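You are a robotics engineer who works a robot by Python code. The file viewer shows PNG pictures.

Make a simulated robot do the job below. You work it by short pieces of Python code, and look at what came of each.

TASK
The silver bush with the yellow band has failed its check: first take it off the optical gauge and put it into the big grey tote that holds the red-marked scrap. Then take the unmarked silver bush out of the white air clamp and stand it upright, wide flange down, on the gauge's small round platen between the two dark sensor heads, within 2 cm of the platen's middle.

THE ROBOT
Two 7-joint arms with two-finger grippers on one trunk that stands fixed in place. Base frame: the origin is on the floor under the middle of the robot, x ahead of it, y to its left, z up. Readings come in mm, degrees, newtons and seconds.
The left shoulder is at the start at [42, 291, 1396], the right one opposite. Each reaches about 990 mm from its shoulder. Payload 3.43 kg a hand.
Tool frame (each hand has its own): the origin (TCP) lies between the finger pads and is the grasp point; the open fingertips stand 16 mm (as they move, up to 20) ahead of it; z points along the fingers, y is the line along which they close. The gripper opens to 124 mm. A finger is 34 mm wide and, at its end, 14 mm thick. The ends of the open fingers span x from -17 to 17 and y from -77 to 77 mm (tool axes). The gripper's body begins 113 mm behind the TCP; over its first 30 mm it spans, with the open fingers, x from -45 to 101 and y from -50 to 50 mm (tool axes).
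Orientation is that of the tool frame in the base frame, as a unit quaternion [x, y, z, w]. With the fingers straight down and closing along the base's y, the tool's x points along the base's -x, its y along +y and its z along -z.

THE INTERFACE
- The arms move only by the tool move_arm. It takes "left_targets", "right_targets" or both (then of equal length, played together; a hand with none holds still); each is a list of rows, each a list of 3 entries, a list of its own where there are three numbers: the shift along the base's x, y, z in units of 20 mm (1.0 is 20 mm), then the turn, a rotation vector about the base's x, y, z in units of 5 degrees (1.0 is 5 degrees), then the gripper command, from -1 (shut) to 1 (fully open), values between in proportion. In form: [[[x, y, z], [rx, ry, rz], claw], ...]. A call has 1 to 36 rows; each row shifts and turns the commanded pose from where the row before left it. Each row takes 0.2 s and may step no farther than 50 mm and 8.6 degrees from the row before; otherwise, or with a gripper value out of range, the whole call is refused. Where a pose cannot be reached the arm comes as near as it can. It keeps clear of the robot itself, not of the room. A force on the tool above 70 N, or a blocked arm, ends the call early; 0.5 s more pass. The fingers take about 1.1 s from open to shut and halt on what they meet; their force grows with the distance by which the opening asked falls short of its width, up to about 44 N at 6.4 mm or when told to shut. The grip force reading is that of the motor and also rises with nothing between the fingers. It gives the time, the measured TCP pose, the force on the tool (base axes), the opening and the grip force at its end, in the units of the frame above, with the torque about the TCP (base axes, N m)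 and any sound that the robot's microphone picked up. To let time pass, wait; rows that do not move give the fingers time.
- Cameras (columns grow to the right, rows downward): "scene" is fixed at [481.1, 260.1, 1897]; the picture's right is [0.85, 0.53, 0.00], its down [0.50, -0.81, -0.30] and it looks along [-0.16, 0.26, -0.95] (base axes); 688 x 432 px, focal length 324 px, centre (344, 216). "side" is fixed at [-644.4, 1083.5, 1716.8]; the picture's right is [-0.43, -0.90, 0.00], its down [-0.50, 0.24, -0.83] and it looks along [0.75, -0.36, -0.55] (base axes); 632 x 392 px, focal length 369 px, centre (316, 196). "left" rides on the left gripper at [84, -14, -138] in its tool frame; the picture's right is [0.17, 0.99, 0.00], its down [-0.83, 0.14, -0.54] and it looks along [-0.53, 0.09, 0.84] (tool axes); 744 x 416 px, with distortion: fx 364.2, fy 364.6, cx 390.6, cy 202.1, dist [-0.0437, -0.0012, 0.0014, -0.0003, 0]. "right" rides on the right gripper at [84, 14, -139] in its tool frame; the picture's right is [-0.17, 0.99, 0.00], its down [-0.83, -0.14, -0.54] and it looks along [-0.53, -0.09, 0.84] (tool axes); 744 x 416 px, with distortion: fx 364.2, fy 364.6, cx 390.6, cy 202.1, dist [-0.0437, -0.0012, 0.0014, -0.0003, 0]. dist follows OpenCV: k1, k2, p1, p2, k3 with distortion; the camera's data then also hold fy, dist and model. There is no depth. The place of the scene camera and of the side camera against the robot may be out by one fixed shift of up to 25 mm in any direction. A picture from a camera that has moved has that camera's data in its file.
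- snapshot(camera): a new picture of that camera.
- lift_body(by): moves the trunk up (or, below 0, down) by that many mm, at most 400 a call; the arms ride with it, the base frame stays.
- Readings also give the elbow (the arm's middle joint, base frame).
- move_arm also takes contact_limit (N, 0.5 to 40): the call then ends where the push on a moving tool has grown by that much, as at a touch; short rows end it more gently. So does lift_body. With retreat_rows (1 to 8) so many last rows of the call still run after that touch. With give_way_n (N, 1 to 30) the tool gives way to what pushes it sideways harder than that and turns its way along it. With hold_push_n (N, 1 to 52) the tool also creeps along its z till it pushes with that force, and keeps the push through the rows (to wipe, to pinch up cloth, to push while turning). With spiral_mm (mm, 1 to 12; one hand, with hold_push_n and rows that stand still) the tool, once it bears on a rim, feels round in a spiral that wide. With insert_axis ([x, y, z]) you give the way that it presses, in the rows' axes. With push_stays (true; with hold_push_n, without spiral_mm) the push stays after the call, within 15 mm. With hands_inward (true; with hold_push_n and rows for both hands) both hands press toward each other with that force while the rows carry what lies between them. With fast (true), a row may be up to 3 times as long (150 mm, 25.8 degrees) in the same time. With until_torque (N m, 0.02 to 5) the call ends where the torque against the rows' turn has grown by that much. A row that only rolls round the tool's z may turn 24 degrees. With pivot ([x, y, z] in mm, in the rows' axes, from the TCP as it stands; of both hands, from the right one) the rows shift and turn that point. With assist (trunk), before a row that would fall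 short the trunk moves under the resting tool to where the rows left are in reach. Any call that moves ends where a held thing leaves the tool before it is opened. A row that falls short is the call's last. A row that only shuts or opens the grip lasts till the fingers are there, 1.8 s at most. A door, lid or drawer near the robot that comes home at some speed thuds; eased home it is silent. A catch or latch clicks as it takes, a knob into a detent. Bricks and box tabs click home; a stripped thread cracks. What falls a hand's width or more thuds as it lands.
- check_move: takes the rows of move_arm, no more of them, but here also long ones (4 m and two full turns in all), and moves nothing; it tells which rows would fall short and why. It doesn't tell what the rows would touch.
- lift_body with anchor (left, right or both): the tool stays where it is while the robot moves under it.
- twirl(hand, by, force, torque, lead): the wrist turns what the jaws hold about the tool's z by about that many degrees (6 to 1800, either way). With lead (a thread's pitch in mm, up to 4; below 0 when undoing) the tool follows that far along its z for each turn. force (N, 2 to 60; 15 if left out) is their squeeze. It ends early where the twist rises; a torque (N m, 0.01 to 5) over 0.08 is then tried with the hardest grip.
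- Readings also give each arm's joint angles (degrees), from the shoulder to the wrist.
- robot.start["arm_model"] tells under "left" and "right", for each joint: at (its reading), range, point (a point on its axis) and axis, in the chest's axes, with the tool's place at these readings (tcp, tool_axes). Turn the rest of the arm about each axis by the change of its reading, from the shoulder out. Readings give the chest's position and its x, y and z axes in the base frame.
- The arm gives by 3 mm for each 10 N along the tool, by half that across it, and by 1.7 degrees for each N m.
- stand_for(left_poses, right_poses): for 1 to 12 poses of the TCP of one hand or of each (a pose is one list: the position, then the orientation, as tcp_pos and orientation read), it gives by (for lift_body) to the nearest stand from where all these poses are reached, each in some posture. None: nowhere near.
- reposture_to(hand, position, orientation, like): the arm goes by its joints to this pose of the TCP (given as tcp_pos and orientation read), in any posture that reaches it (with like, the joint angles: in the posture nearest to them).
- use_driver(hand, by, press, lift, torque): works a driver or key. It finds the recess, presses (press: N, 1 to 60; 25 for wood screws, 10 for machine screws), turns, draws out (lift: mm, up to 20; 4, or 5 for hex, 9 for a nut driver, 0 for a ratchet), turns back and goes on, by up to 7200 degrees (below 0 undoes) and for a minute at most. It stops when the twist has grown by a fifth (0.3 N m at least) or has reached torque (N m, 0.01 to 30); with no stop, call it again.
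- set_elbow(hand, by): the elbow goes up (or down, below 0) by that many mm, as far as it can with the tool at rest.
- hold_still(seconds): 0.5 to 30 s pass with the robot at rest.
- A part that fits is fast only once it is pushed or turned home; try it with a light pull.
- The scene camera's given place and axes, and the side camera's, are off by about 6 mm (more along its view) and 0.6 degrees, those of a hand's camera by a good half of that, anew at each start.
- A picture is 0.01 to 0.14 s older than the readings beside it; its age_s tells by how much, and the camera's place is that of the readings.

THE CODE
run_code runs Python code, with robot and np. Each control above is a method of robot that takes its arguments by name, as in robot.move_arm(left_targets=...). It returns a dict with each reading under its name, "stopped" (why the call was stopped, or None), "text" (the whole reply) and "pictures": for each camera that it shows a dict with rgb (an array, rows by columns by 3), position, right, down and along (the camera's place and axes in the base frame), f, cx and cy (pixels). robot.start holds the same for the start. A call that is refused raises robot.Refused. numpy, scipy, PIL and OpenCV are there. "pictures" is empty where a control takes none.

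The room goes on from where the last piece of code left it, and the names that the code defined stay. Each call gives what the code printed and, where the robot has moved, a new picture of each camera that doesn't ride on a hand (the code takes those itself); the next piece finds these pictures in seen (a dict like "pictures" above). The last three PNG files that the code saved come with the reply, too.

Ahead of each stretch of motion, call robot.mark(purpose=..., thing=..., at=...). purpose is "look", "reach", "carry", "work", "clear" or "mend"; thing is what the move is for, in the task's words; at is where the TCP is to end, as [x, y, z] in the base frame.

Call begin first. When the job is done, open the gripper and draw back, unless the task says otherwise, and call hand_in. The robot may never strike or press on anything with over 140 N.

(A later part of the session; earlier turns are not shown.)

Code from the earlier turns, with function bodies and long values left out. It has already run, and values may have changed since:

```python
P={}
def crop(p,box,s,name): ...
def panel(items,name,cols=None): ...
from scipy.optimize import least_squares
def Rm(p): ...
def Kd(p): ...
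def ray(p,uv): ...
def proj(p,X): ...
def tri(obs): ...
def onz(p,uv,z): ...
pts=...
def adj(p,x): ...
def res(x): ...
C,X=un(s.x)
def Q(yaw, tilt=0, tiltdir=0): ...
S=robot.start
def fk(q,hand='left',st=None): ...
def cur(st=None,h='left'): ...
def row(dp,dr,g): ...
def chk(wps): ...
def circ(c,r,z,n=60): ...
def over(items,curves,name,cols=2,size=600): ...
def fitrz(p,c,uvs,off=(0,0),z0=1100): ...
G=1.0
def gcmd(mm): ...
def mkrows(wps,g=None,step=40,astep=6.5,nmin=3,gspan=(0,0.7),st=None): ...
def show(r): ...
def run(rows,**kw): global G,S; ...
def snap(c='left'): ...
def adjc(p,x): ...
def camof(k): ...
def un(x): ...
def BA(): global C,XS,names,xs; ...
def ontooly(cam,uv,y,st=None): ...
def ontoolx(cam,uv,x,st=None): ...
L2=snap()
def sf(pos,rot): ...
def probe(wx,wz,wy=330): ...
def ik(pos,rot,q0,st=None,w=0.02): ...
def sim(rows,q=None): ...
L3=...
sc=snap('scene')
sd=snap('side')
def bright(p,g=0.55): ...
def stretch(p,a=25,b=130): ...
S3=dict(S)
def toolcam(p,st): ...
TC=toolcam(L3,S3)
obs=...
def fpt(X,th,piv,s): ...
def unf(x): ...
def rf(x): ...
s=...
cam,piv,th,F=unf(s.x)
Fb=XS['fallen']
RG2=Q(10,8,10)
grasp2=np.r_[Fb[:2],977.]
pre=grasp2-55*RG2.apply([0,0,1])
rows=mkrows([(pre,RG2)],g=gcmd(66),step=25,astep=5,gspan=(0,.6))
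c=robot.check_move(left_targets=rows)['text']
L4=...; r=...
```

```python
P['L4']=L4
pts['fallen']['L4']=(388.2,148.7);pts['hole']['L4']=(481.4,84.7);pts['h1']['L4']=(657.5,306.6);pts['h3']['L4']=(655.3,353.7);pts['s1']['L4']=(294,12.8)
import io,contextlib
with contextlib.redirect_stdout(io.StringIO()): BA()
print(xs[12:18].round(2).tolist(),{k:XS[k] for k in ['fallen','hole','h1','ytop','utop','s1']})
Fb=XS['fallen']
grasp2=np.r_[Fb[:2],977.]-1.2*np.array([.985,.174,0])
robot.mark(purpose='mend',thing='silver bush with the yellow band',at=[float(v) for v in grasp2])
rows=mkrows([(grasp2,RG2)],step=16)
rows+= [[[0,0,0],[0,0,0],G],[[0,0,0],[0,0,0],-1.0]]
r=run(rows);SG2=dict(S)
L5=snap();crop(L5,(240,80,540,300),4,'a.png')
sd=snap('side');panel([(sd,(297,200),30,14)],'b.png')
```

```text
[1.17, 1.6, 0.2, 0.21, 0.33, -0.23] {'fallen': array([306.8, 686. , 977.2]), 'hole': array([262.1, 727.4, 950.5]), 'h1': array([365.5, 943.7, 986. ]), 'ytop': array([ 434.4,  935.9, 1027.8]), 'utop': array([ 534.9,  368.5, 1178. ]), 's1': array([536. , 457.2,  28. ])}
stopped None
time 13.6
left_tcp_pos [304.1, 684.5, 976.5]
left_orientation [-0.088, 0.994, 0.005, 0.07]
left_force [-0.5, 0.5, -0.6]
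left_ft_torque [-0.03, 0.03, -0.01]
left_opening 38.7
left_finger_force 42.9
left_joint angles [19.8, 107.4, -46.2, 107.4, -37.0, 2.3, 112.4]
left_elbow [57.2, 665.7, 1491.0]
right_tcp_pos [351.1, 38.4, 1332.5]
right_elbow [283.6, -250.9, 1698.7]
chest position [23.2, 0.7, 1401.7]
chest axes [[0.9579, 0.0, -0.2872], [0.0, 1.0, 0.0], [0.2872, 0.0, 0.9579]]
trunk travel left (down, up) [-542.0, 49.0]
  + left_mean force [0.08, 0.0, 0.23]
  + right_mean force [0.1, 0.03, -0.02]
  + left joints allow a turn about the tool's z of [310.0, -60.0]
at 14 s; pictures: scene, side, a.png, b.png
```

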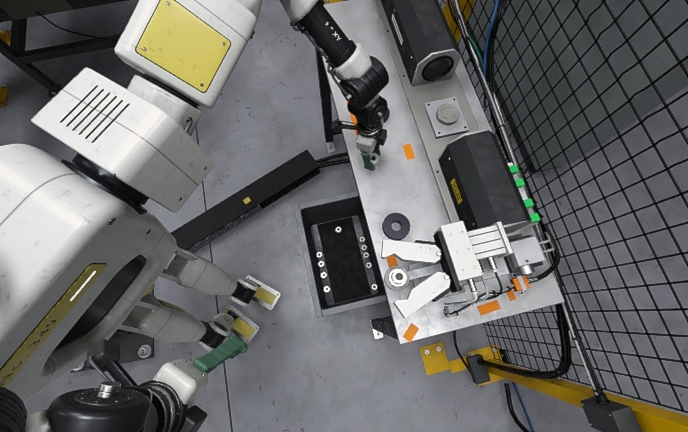

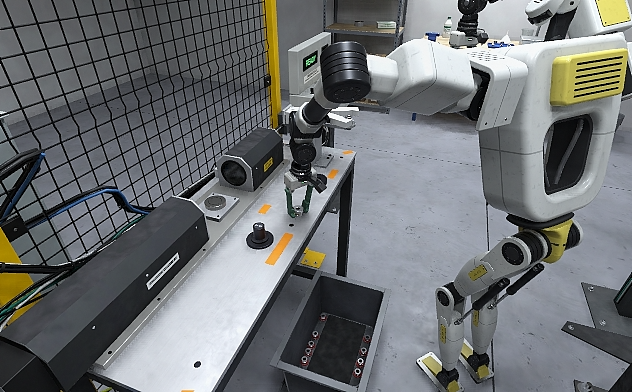

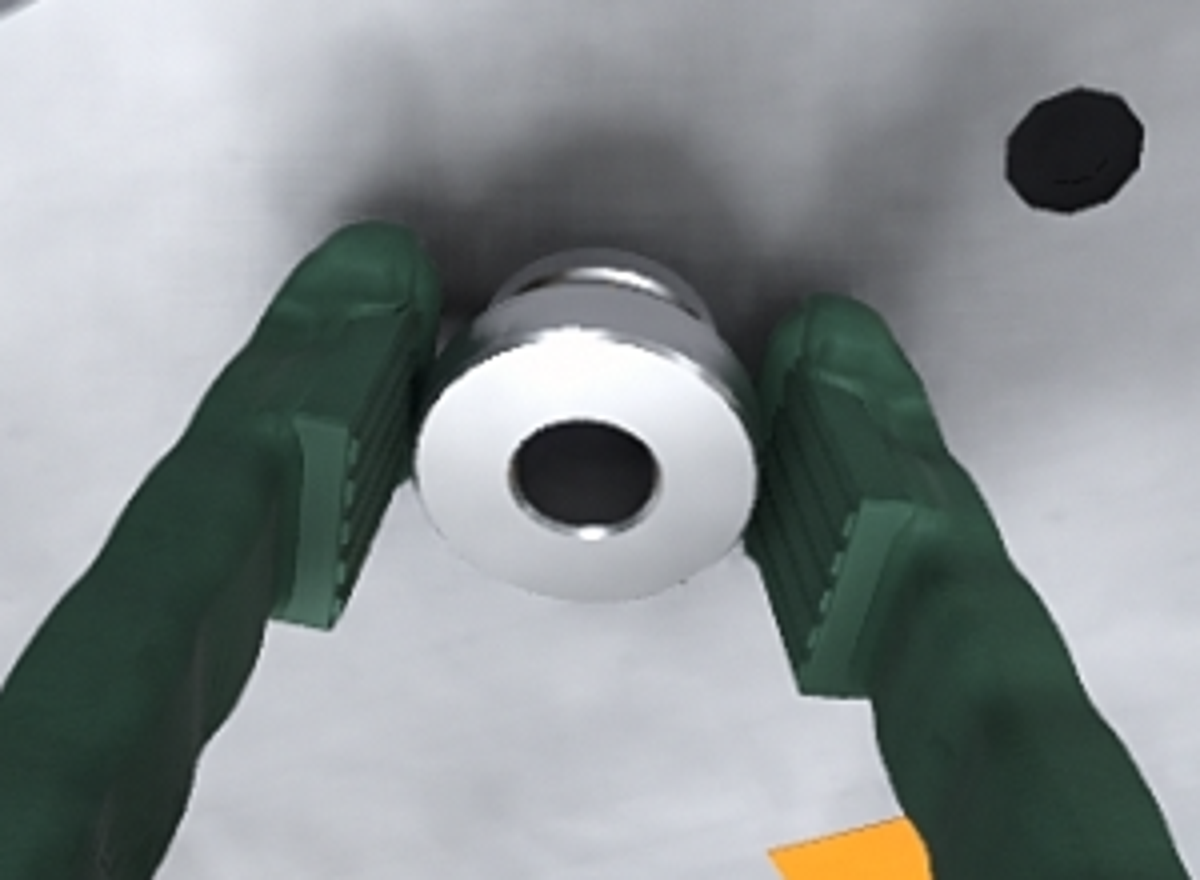

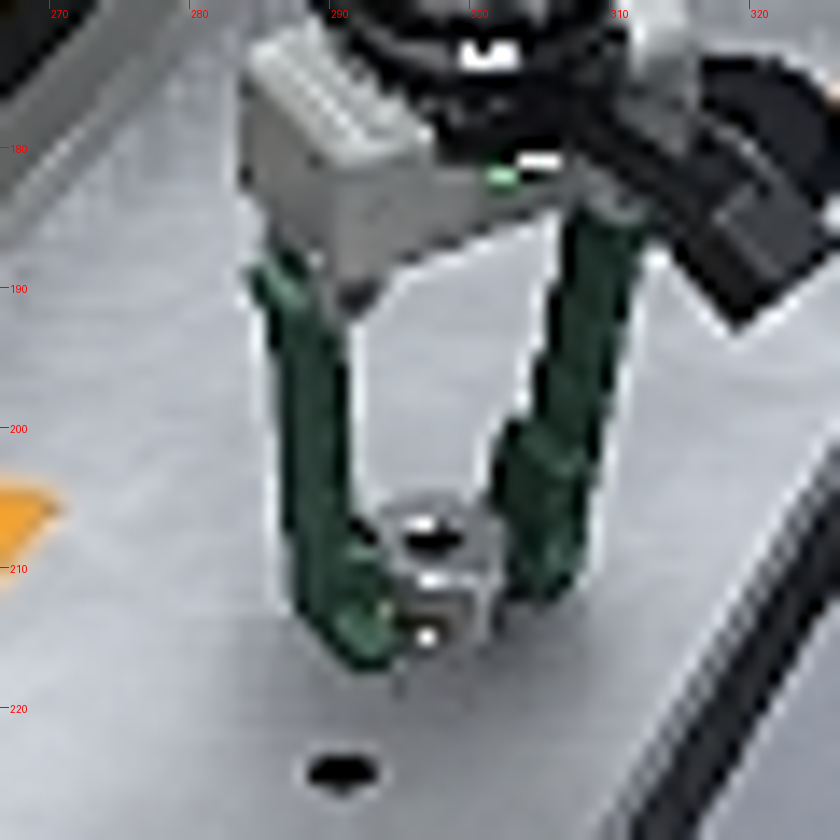

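```python
robot.mark(purpose='carry',thing='silver bush with the yellow band',at=[320.,440.,45.])
rows=mkrows([((298,676,1012),RG2)],step=14)
r=run(rows)
L6=snap()
panel([(L5,(388,190),70,5),(L6,(388,190),70,5)],'a.png')
RT=Q(-40,8,-40)
rows=mkrows([((215,560,1005),Q(-5,8,-5)),((225,470,870),Q(-25,8,-25)),((300,430,575),RT)],step=34)
print(len(rows),robot.check_move(left_targets=rows)['text']);q=sim(rows)
```

```text
stopped None
time 15.0
left_tcp_pos [299.5, 675.8, 1012.2]
left_orientation [-0.088, 0.994, 0.005, 0.07]
left_force [-0.4, 0.1, -1.2]
left_ft_torque [0.0, -0.01, 0.0]
left_opening 38.7
left_finger_force 42.3
left_joint angles [22.3, 112.5, -47.3, 111.9, -37.0, 4.1, 115.0]
left_elbow [51.9, 655.9, 1524.3]
right_tcp_pos [351.1, 38.5, 1332.5]
right_elbow [283.6, -250.9, 1698.7]
chest position [23.2, 0.8, 1401.7]
chest axes [[0.9579, 0.0, -0.2872], [0.0, 1.0, -0.0001], [0.2872, 0.0001, 0.9579]]
trunk travel left (down, up) [-542.0, 49.0]
  + left joints allow a turn about the tool's z of [310.0, -60.0]
21 every row is in reach
[ 271.3  646.6 1011.8] [ 24.2 115.8 -52.8 119.4 -32.8   0.5 114. ] el [  42.9  649.5 1541.4] wr [ 237.2  643.1 1254.4] 0.0
[ 226.9  593.3 1008.8] [ 25.7 119.  -60.1 130.7 -27.   -6.9 109.2] el [  32.6  641.8 1558.7] wr [ 192.7  593.6 1251.4] 0.0
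[ 215.2  548.1 1000.7] [ 24.9 117.1 -59.6 136.9 -27.6 -13.4 105.3] el [  37.   647.  1547.4] wr [ 181.4  552.4 1243.3] 0.0
[218.2 505.5 952.5] [ 22.  105.8 -56.7 136.9 -31.9 -22.8  99.6] el [  52.6  669.4 1476.1] wr [ 185.3  514.4 1195.1] 0.0
[223.6 474.3 884.7] [ 20.4  92.1 -56.7 131.  -34.5 -29.9  89.2] el [  60.7  677.4 1384.6] wr [ 192.2  487.7 1127.3] 0.0
[230.9 459.5 826.3] [ 19.8  82.6 -58.  123.  -33.7 -32.4  80. ] el [  63.5  669.9 1320.1] wr [ 200.7  475.2 1068.9] 0.0
[242.7 447.5 766.7] [ 20.3  73.6 -59.4 113.3 -32.1 -32.7  71.2] el [  67.2  653.1 1261.8] wr [ 213.4  464.8 1009.4] 0.0
[258.5 438.2 705.1] [ 22.   64.8 -61.2 101.6 -30.  -31.   62.1] el [  75.1  628.  1208.7] wr [230.2 457.1 947.7] 0.0
[277.8 432.1 641.3] [ 24.7  55.8 -63.5  87.1 -27.6 -26.8  52.9] el [  90.1  594.1 1160.4] wr [250.5 452.6 883.9] 0.0
[296.1 430.1 586.2] [ 27.9  47.6 -65.8  71.9 -25.7 -21.1  45.3] el [ 110.   556.3 1122.8] wr [269.8 451.8 828.8] 0.0
[300. 430. 575.] [ 28.7  45.8 -66.3  68.3 -25.3 -19.7  43.8] el [ 115.   547.1 1115.5] wr [273.9 451.9 817.6] 0.0
at 15 s; pictures: scene, side, a.png
```

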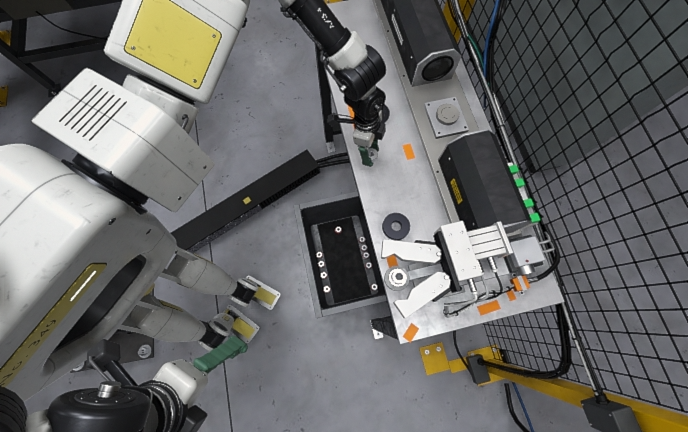

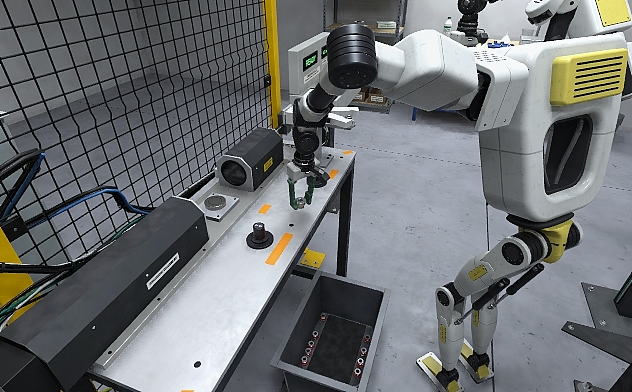

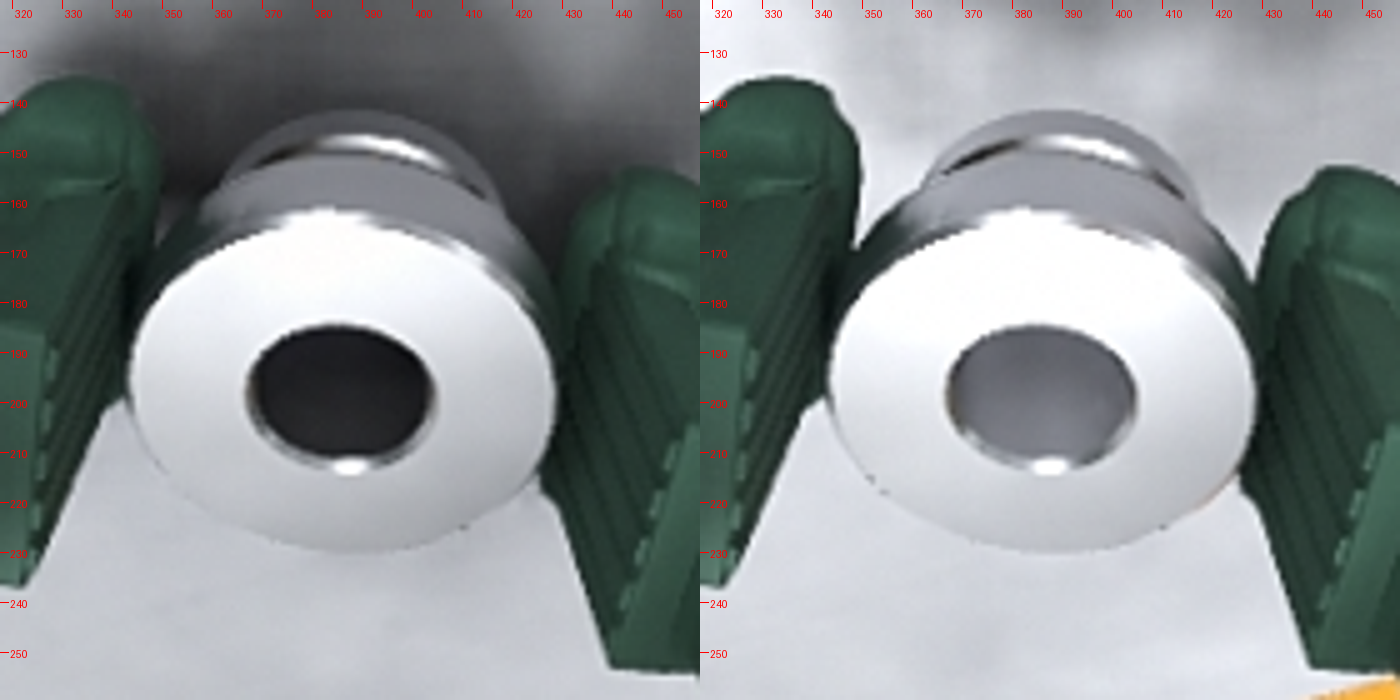

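```python
robot.mark(purpose='carry',thing='silver bush with the yellow band',at=[300.,430.,575.])
r=run(rows)
L7=snap();crop(L7,(0,0,744,416),2,'a.png')
print(fk(S['left_joint angles'])[2])
```

```text
stopped None
time 19.7
left_tcp_pos [301.5, 431.6, 575.2]
left_orientation [0.342, 0.937, -0.026, 0.064]
left_force [-0.6, -0.2, -1.7]
left_ft_torque [0.01, 0.01, 0.0]
left_opening 38.7
left_finger_force 42.0
left_joint angles [26.7, 45.1, -61.8, 67.7, -26.8, -20.2, 40.9]
left_elbow [108.8, 541.5, 1111.6]
right_tcp_pos [351.2, 38.5, 1332.6]
right_elbow [280.7, -252.3, 1699.7]
chest position [23.3, 0.8, 1401.5]
chest axes [[0.9578, -0.0001, -0.2876], [0.0, 1.0, -0.0001], [0.2876, 0.0001, 0.9578]]
trunk travel left (down, up) [-542.0, 49.0]
  + left joints allow a turn about the tool's z of [260.0, -210.0]
[[  42.5  216.9 1395.7]
 [  42.5  291.8 1395.7]
 [  56.6  373.6 1315.5]
 [ 108.   544.4 1111.1]
 [ 263.3  488.5  888.9]
 [ 275.4  454.4  817.1]
 [ 281.1  449.4  762.8]]
at 20 s; pictures: scene, side, a.png
```

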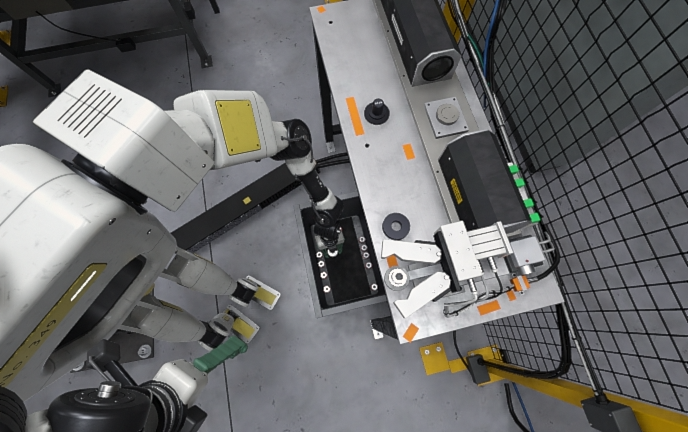

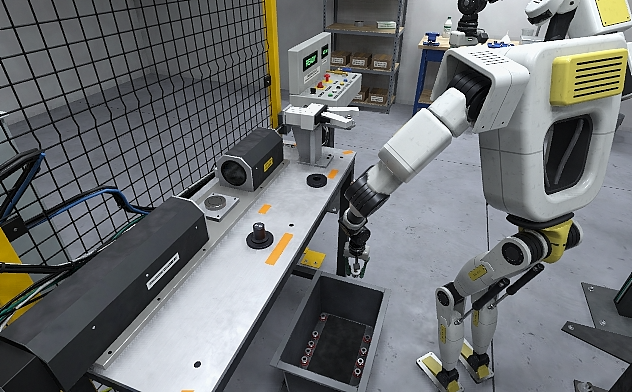

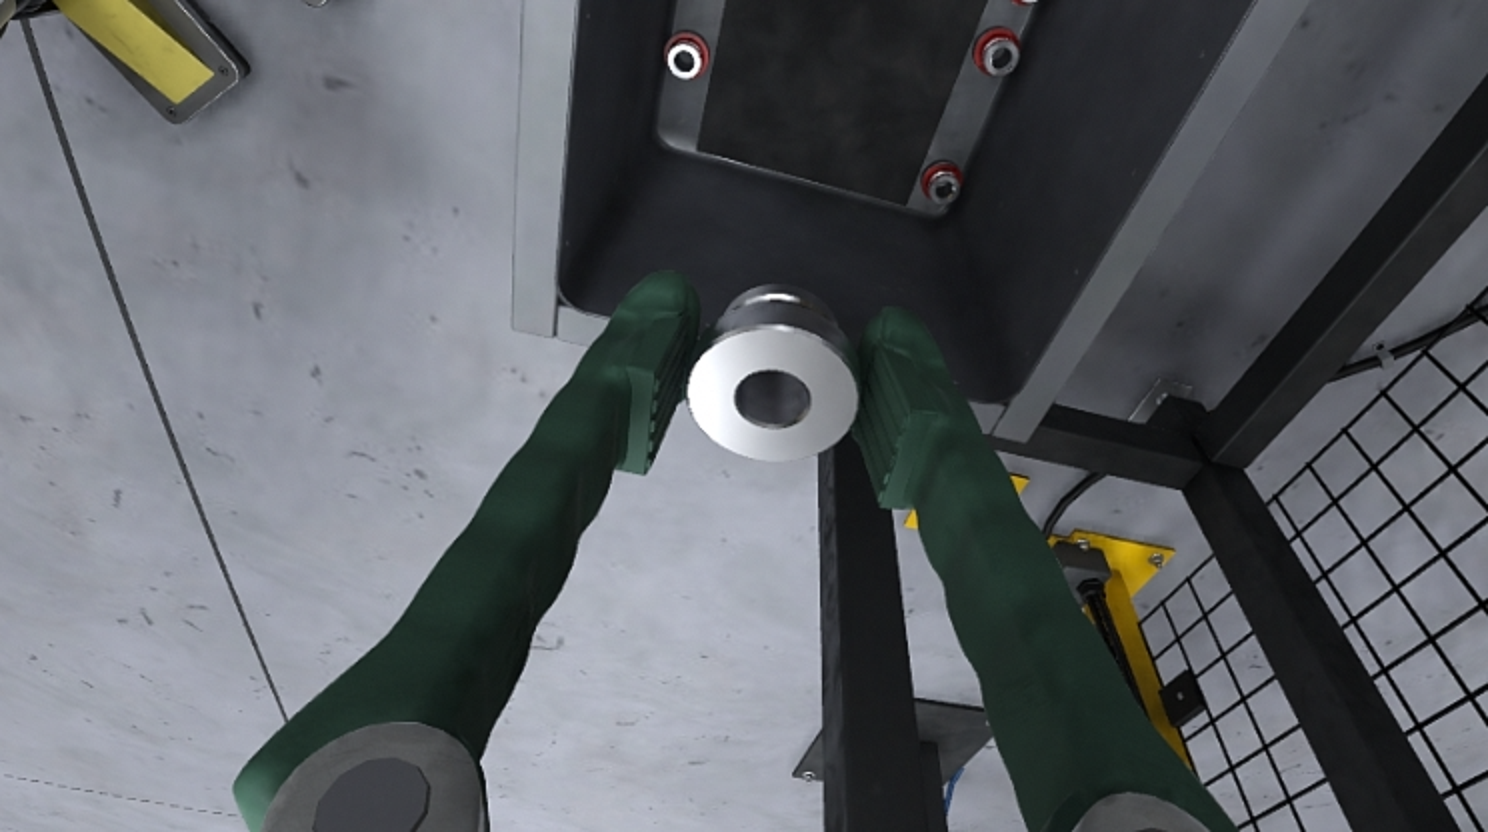

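```python
print([onz(C['side'],uv,0) for uv in [(562,328),(582,283),(615,305)]])
robot.mark(purpose='carry',thing='silver bush with the yellow band',at=[320.,440.,45.])
r=robot.lift_body(by=-255);S={**S,**r};show(r)
print(fk(S['left_joint angles'])[2])
L8=snap();crop(L8,(0,0,744,416),2,'a.png')
```

```text
[array([ -64.9, -710.2,    0. ]), array([  104. , -1130.6,     0. ]), array([  -89.2, -1140.7,     0. ])]
stopped None
time 23.3
left_tcp_pos [299.7, 429.9, 321.0]
left_orientation [0.341, 0.938, -0.025, 0.063]
left_force [0.3, 0.3, -2.4]
left_ft_torque [0.0, 0.01, -0.01]
left_opening 38.7
left_finger_force 42.5
left_joint angles [26.4, 42.4, -36.4, 75.2, -27.8, -27.7, 26.0]
left_elbow [79.3, 532.4, 841.4]
right_tcp_pos [352.6, 38.7, 1078.4]
right_elbow [381.9, -250.8, 1402.9]
chest position [88.2, 0.5, 1149.1]
chest axes [[0.8067, 0.0, -0.591], [0.0, 1.0, 0.0001], [0.591, -0.0001, 0.8067]]
trunk travel left (down, up) [-287.0, 304.0]
[[ 104.3  216.6 1137.3]
 [ 104.3  291.5 1137.3]
 [  89.8  369.4 1053.4]
 [  79.1  537.   840.3]
 [ 253.1  492.3  629.7]
 [ 275.2  452.1  563.7]
 [ 280.8  447.3  509.3]]
at 23 s; pictures: scene, side, a.png
```

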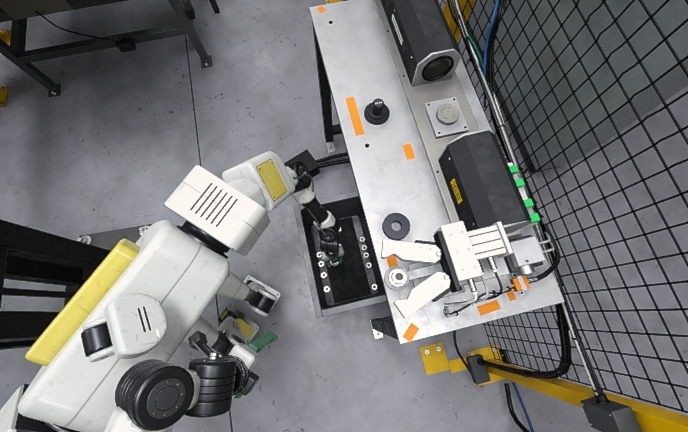

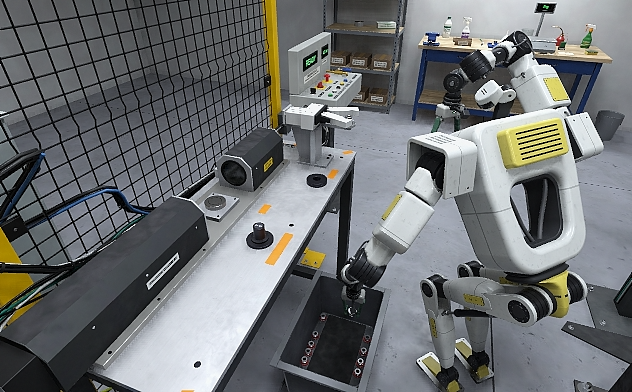

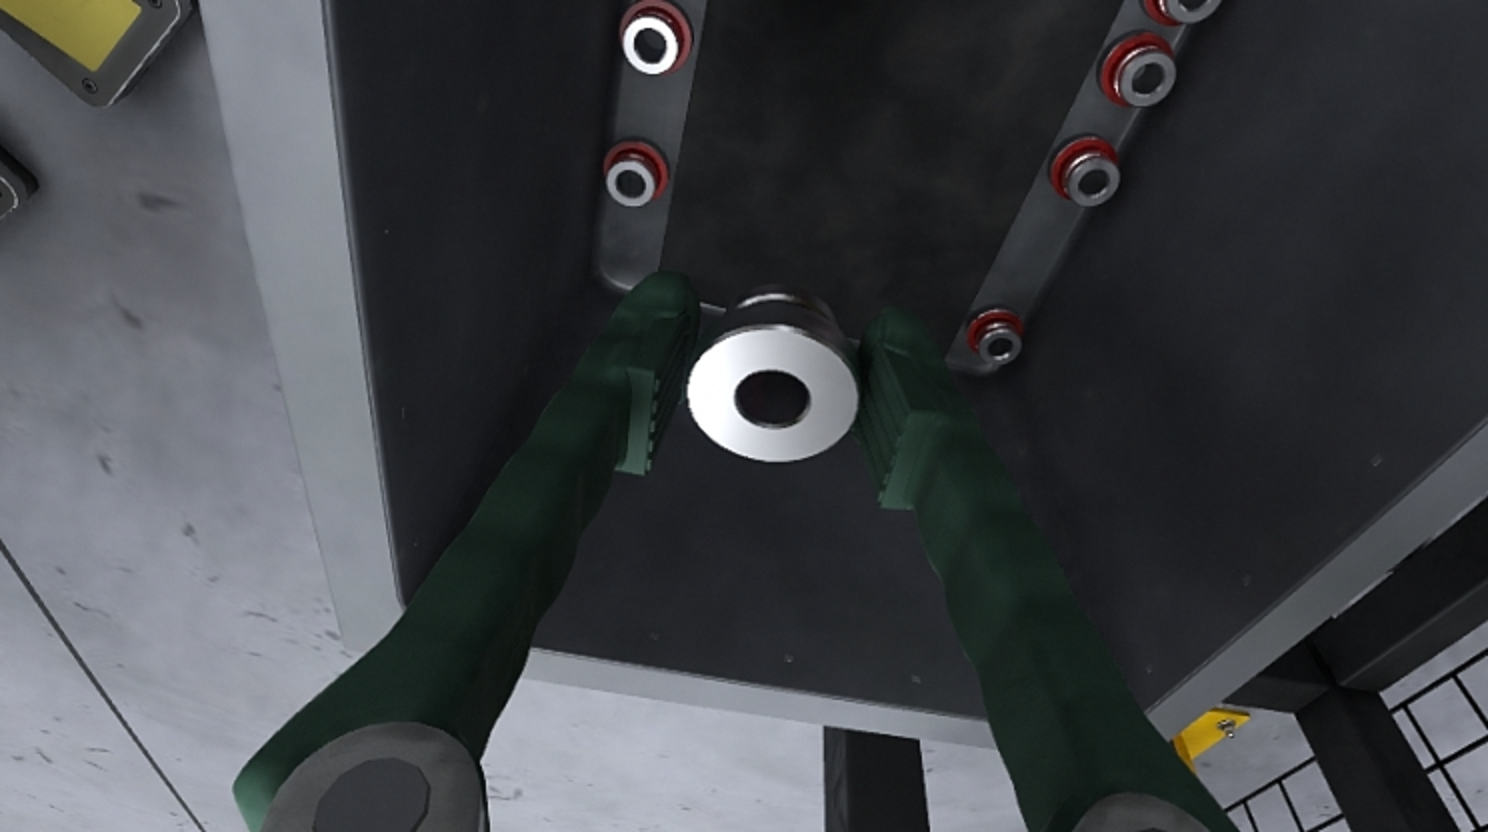

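```python
cal=lambda p:adjc(p,xs[12:18])
print('mat corner',tri([(cal(L7),(452.7,102.3)),(cal(L8),(473,180.8)),(C['side'],(327.3,314.5))]))
print('rim',[onz(cal(L8),uv,273) for uv in [(162,0),(200,300)]])
r=robot.lift_body(by=-215);S={**S,**r};show(r)
print(fk(S['left_joint angles'])[2])
L9=snap();crop(L9,(0,0,744,416),2,'a.png')
```

```text
mat corner (array([550.1, 419.1,   6.9]), [array([1.1, 0.6]), array([-0.4, -2.4]), array([ 0.3, -0.4])])
rim [array([189.3, 376.7, 273. ]), array([354.9, 211.7, 273. ])]
stopped None
time 26.5
left_tcp_pos [300.6, 430.0, 106.0]
left_orientation [0.342, 0.937, -0.023, 0.063]
left_force [-0.2, 0.2, -1.2]
left_ft_torque [0.0, 0.04, 0.0]
left_opening 38.7
left_finger_force 42.2
left_joint angles [22.4, 40.6, -23.5, 83.3, -25.9, -30.7, 18.2]
left_elbow [67.8, 531.4, 621.9]
right_tcp_pos [387.8, 39.8, 824.2]
right_elbow [483.0, -245.0, 1122.4]
chest position [152.0, -0.1, 923.1]
chest axes [[0.686, -0.0001, -0.7276], [0.0, 1.0, -0.0001], [0.7276, 0.0, 0.686]]
trunk travel left (down, up) [-72.0, 519.0]
  + the right hand was carried 36.0 mm aside 
[[165.7 216.  908.5]
 [165.7 290.9 908.5]
 [129.7 366.1 828.7]
 [ 69.  531.6 622.5]
 [245.4 491.6 413. ]
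 [273.7 450.9 349.8]
 [279.3 446.1 295.4]]
at 26 s; pictures: scene, side, a.png
```

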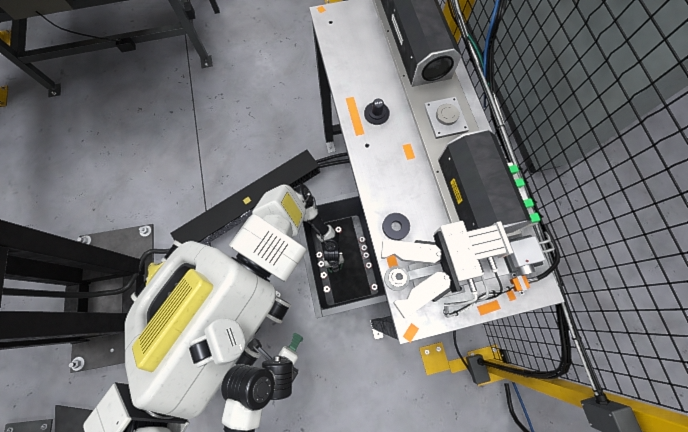

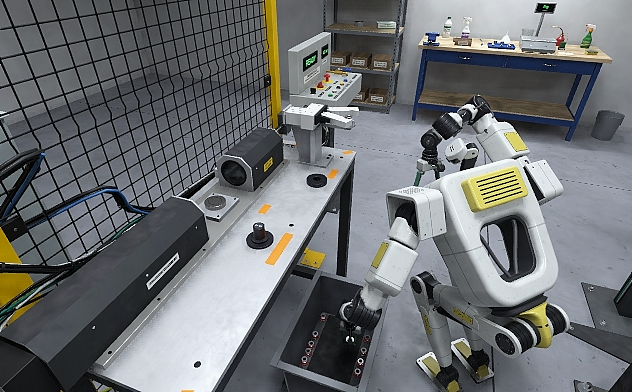

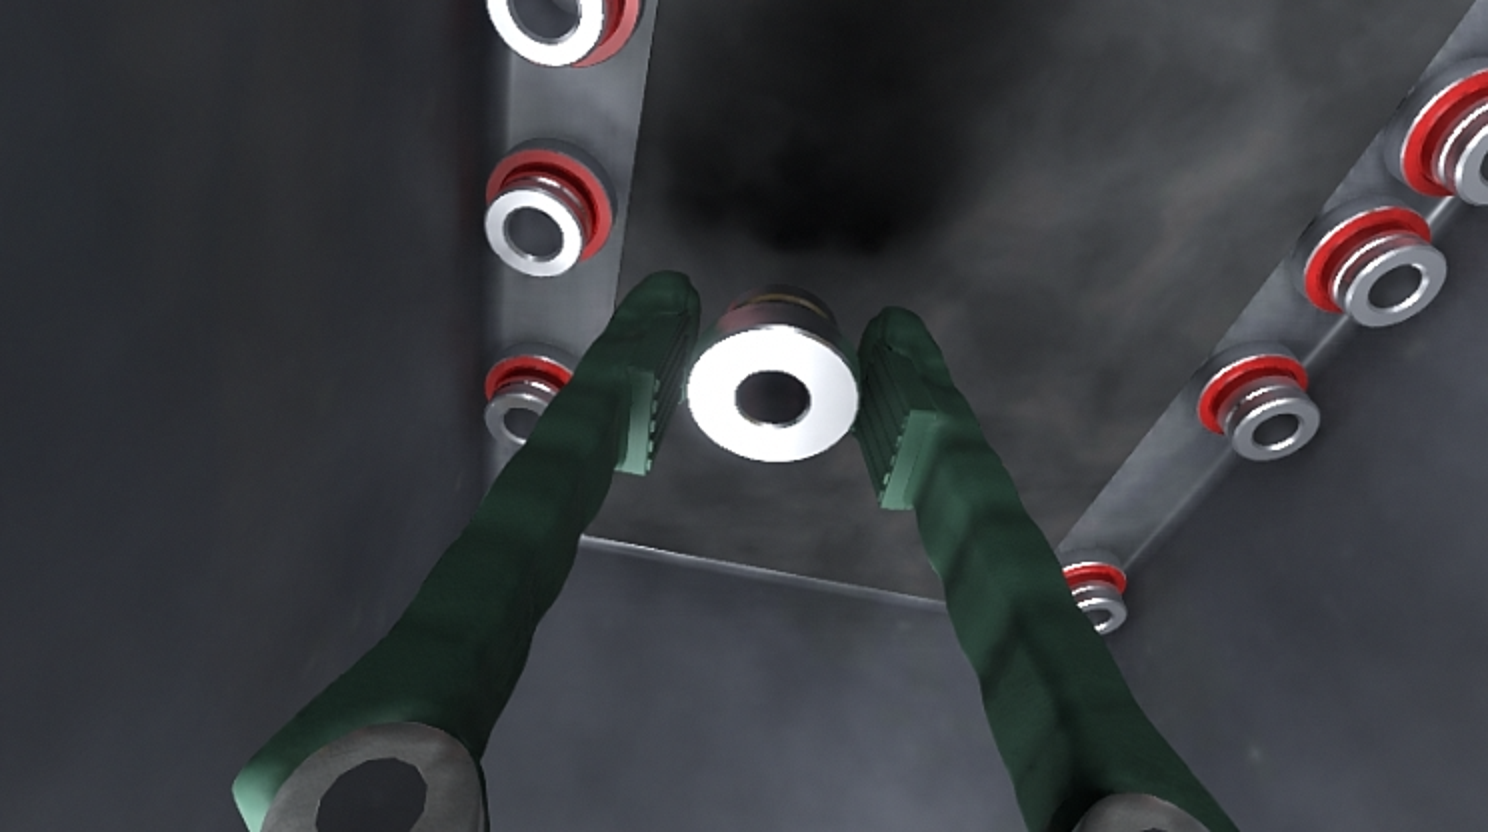

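```python
print(tri([(cal(L8),(324.5,21.5)),(cal(L9),(266.5,115.5))]),tri([(cal(L8),(546,89.5)),(cal(L9),(637.5,213))]),tri([(cal(L8),(572.5,37.5)),(cal(L9),(697.5,141))]))
robot.mark(purpose='carry',thing='silver bush with the yellow band',at=[315.,445.,36.])
rows=mkrows([((315,445,58),RT)],step=20)
print(robot.check_move(left_targets=rows+[[[0,0,-1.6],[0,0,0],-1]])['text'])
r=run(rows)
r=run([[[0,0,-0.15],[0,0,0],-1]]*11,contact_limit=3)
L10=snap();crop(L10,(0,0,744,416),2,'a.png')
```

```text
(array([260.3, 366. ,  35.3]), [array([0.2, 0.2]), array([-0.5, -0.2])]) (array([448.4, 547.9,  37.7]), [array([ 0.1, -0.1]), array([-0.2,  0.2])]) (array([404.8, 589.7,  36.3]), [array([ 0.2, -0.2]), array([-0.4,  0.4])])
every row is in reach
stopped None
time 27.9
left_tcp_pos [314.7, 446.8, 58.4]
left_orientation [0.341, 0.937, -0.023, 0.069]
left_force [-0.2, 0.4, -1.9]
left_ft_torque [0.01, 0.01, -0.01]
left_opening 38.7
left_finger_force 43.0
left_joint angles [29.5, 36.4, -26.0, 68.2, -24.2, -23.5, 12.0]
left_elbow [101.0, 506.9, 592.1]
right_tcp_pos [387.9, 39.9, 823.8]
right_elbow [483.0, -245.0, 1122.4]
chest position [152.0, -0.1, 923.1]
chest axes [[0.686, -0.0001, -0.7276], [0.0, 1.0, -0.0001], [0.7276, 0.0001, 0.686]]
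trunk travel left (down, up) [-72.0, 519.0]
  + left joints allow a turn about the tool's z of [260.0, -140.0]
stopped stopped in row 7 (left hand): the force on the tool changed by as much as was asked; the commanded pose now lies on the row's line, as far along as the tool got
time 29.8
left_tcp_pos [314.0, 446.4, 42.4]
left_orientation [0.342, 0.937, -0.024, 0.069]
left_force [-0.5, 1.5, -0.7]
left_ft_torque [0.0, 0.05, 0.03]
left_opening 38.7
left_finger_force 42.4
left_joint angles [31.5, 34.5, -27.0, 63.3, -23.3, -21.5, 10.0]
left_elbow [108.0, 500.2, 586.8]
right_tcp_pos [388.2, 38.7, 822.4]
right_elbow [480.9, -244.9, 1121.3]
chest position [151.9, -0.3, 923.1]
chest axes [[0.6861, 0.0001, -0.7275], [0.0, 1.0, 0.0001], [0.7275, 0.0, 0.6861]]
trunk travel left (down, up) [-72.0, 519.0]
  + left joints allow a turn about the tool's z of [260.0, -140.0]
  + stopped in row 7 (left hand) the force on the tool changed by as much as was asked; the commanded pose now lies on the row's line, as far along as the tool got
at 30 s; pictures: scene, side, a.png
```

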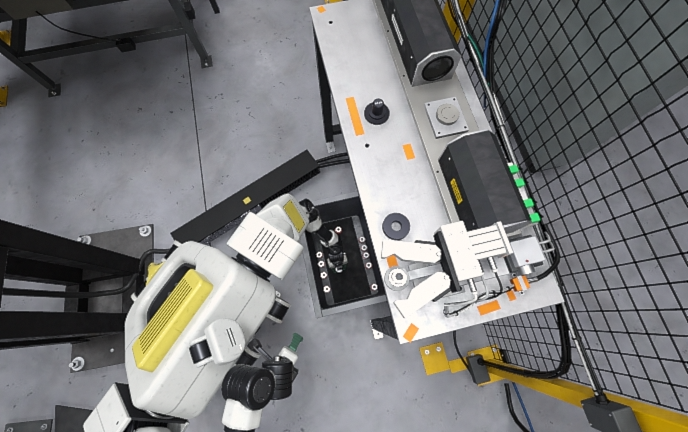

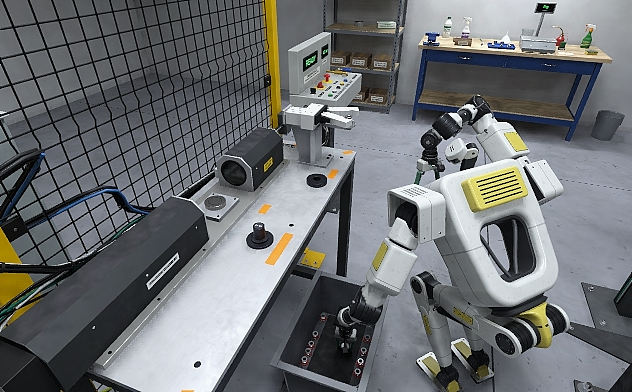

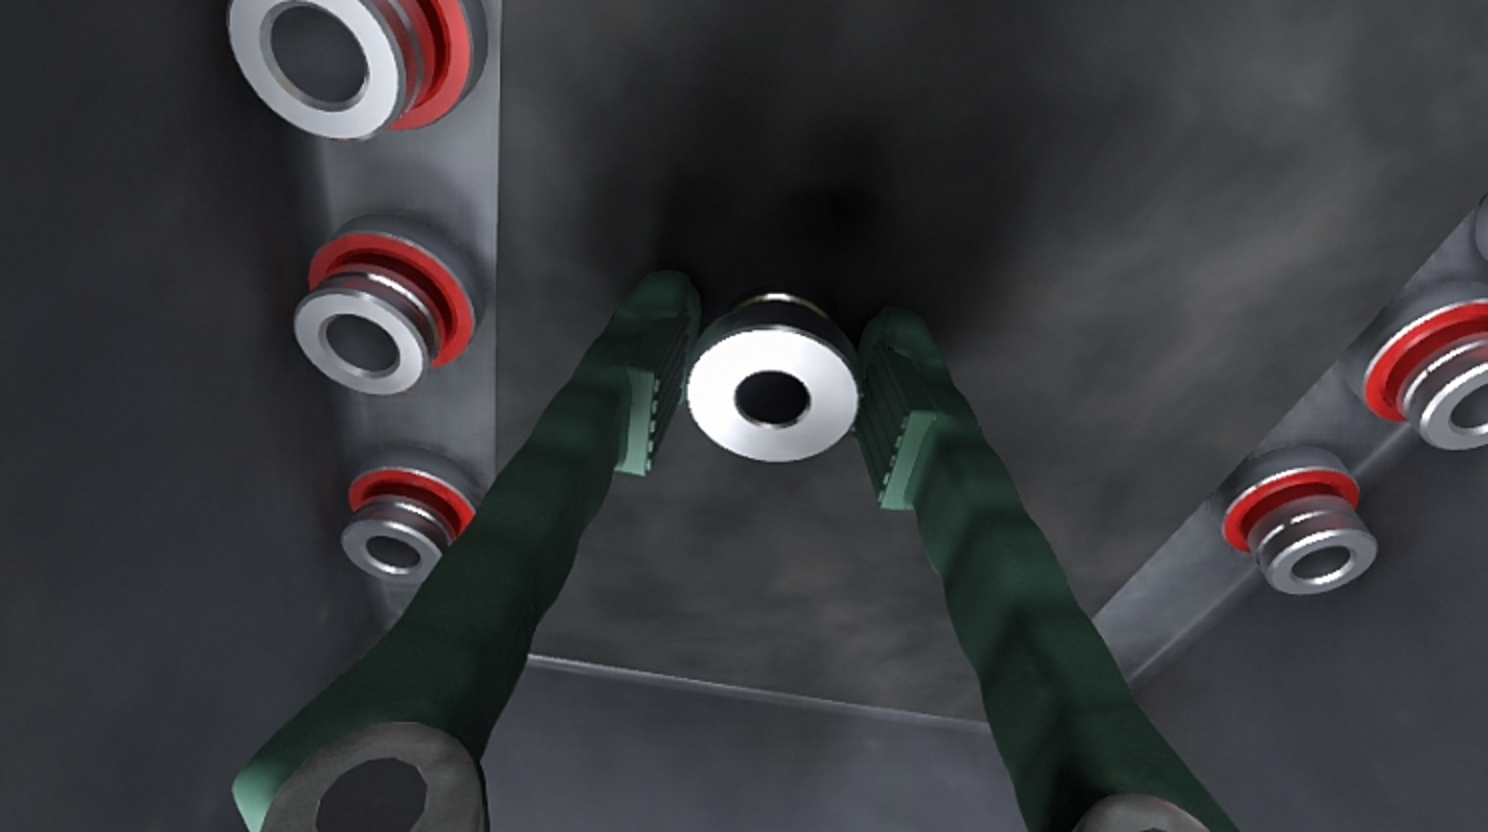

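```python
robot.mark(purpose='clear',thing='silver bush with the yellow band',at=[298.,432.,490.])
g=gcmd(56)
G=g
rows=[[[0,0,0],[0,0,0],g]]+mkrows([((311,447,80),RT),((298,432,120),RT)],step=25)
r=run(rows)
L11=snap();crop(L11,(0,0,744,416),2,'a.png')
if r['stopped'] is None and r['left_opening']>50:
    r=robot.lift_body(by=370);S={**S,**r};show(r)
    L12=snap();crop(L12,(0,0,744,416),2,'b.png')
```

```text
stopped None
time 32.0
left_tcp_pos [297.2, 431.6, 120.3]
left_orientation [0.342, 0.937, -0.023, 0.062]
left_force [-0.7, -0.1, 0.7]
left_ft_torque [0.01, -0.01, 0.01]
left_opening 55.7
left_finger_force 0.1
left_joint angles [20.6, 41.8, -22.2, 86.5, -26.8, -32.0, 19.5]
left_elbow [63.5, 537.3, 628.6]
right_tcp_pos [388.2, 38.7, 822.4]
right_elbow [480.9, -244.9, 1121.3]
chest position [151.9, -0.2, 923.1]
chest axes [[0.6861, 0.0, -0.7275], [0.0, 1.0, 0.0001], [0.7275, -0.0001, 0.6861]]
trunk travel left (down, up) [-72.0, 519.0]
  + left joints allow a turn about the tool's z of [230.0, -140.0]
stopped None
time 37.1
left_tcp_pos [297.6, 430.3, 489.1]
left_orientation [0.342, 0.937, -0.024, 0.067]
left_force [0.0, -0.1, -0.1]
left_ft_torque [0.0, 0.0, -0.02]
left_opening 55.7
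left_finger_force 0.1
left_joint angles [14.8, 37.8, -22.0, 77.4, -34.5, -33.4, 19.0]
left_elbow [36.2, 515.8, 977.7]
right_tcp_pos [387.2, 38.4, 1192.1]
right_elbow [395.0, -246.0, 1502.2]
chest position [60.9, -0.4, 1295.9]
chest axes [[0.8821, 0.0, -0.4711], [0.0, 1.0, -0.0001], [0.4711, 0.0001, 0.8821]]
trunk travel left (down, up) [-442.0, 149.0]
at 37 s; pictures: scene, side, a.png, b.png
```

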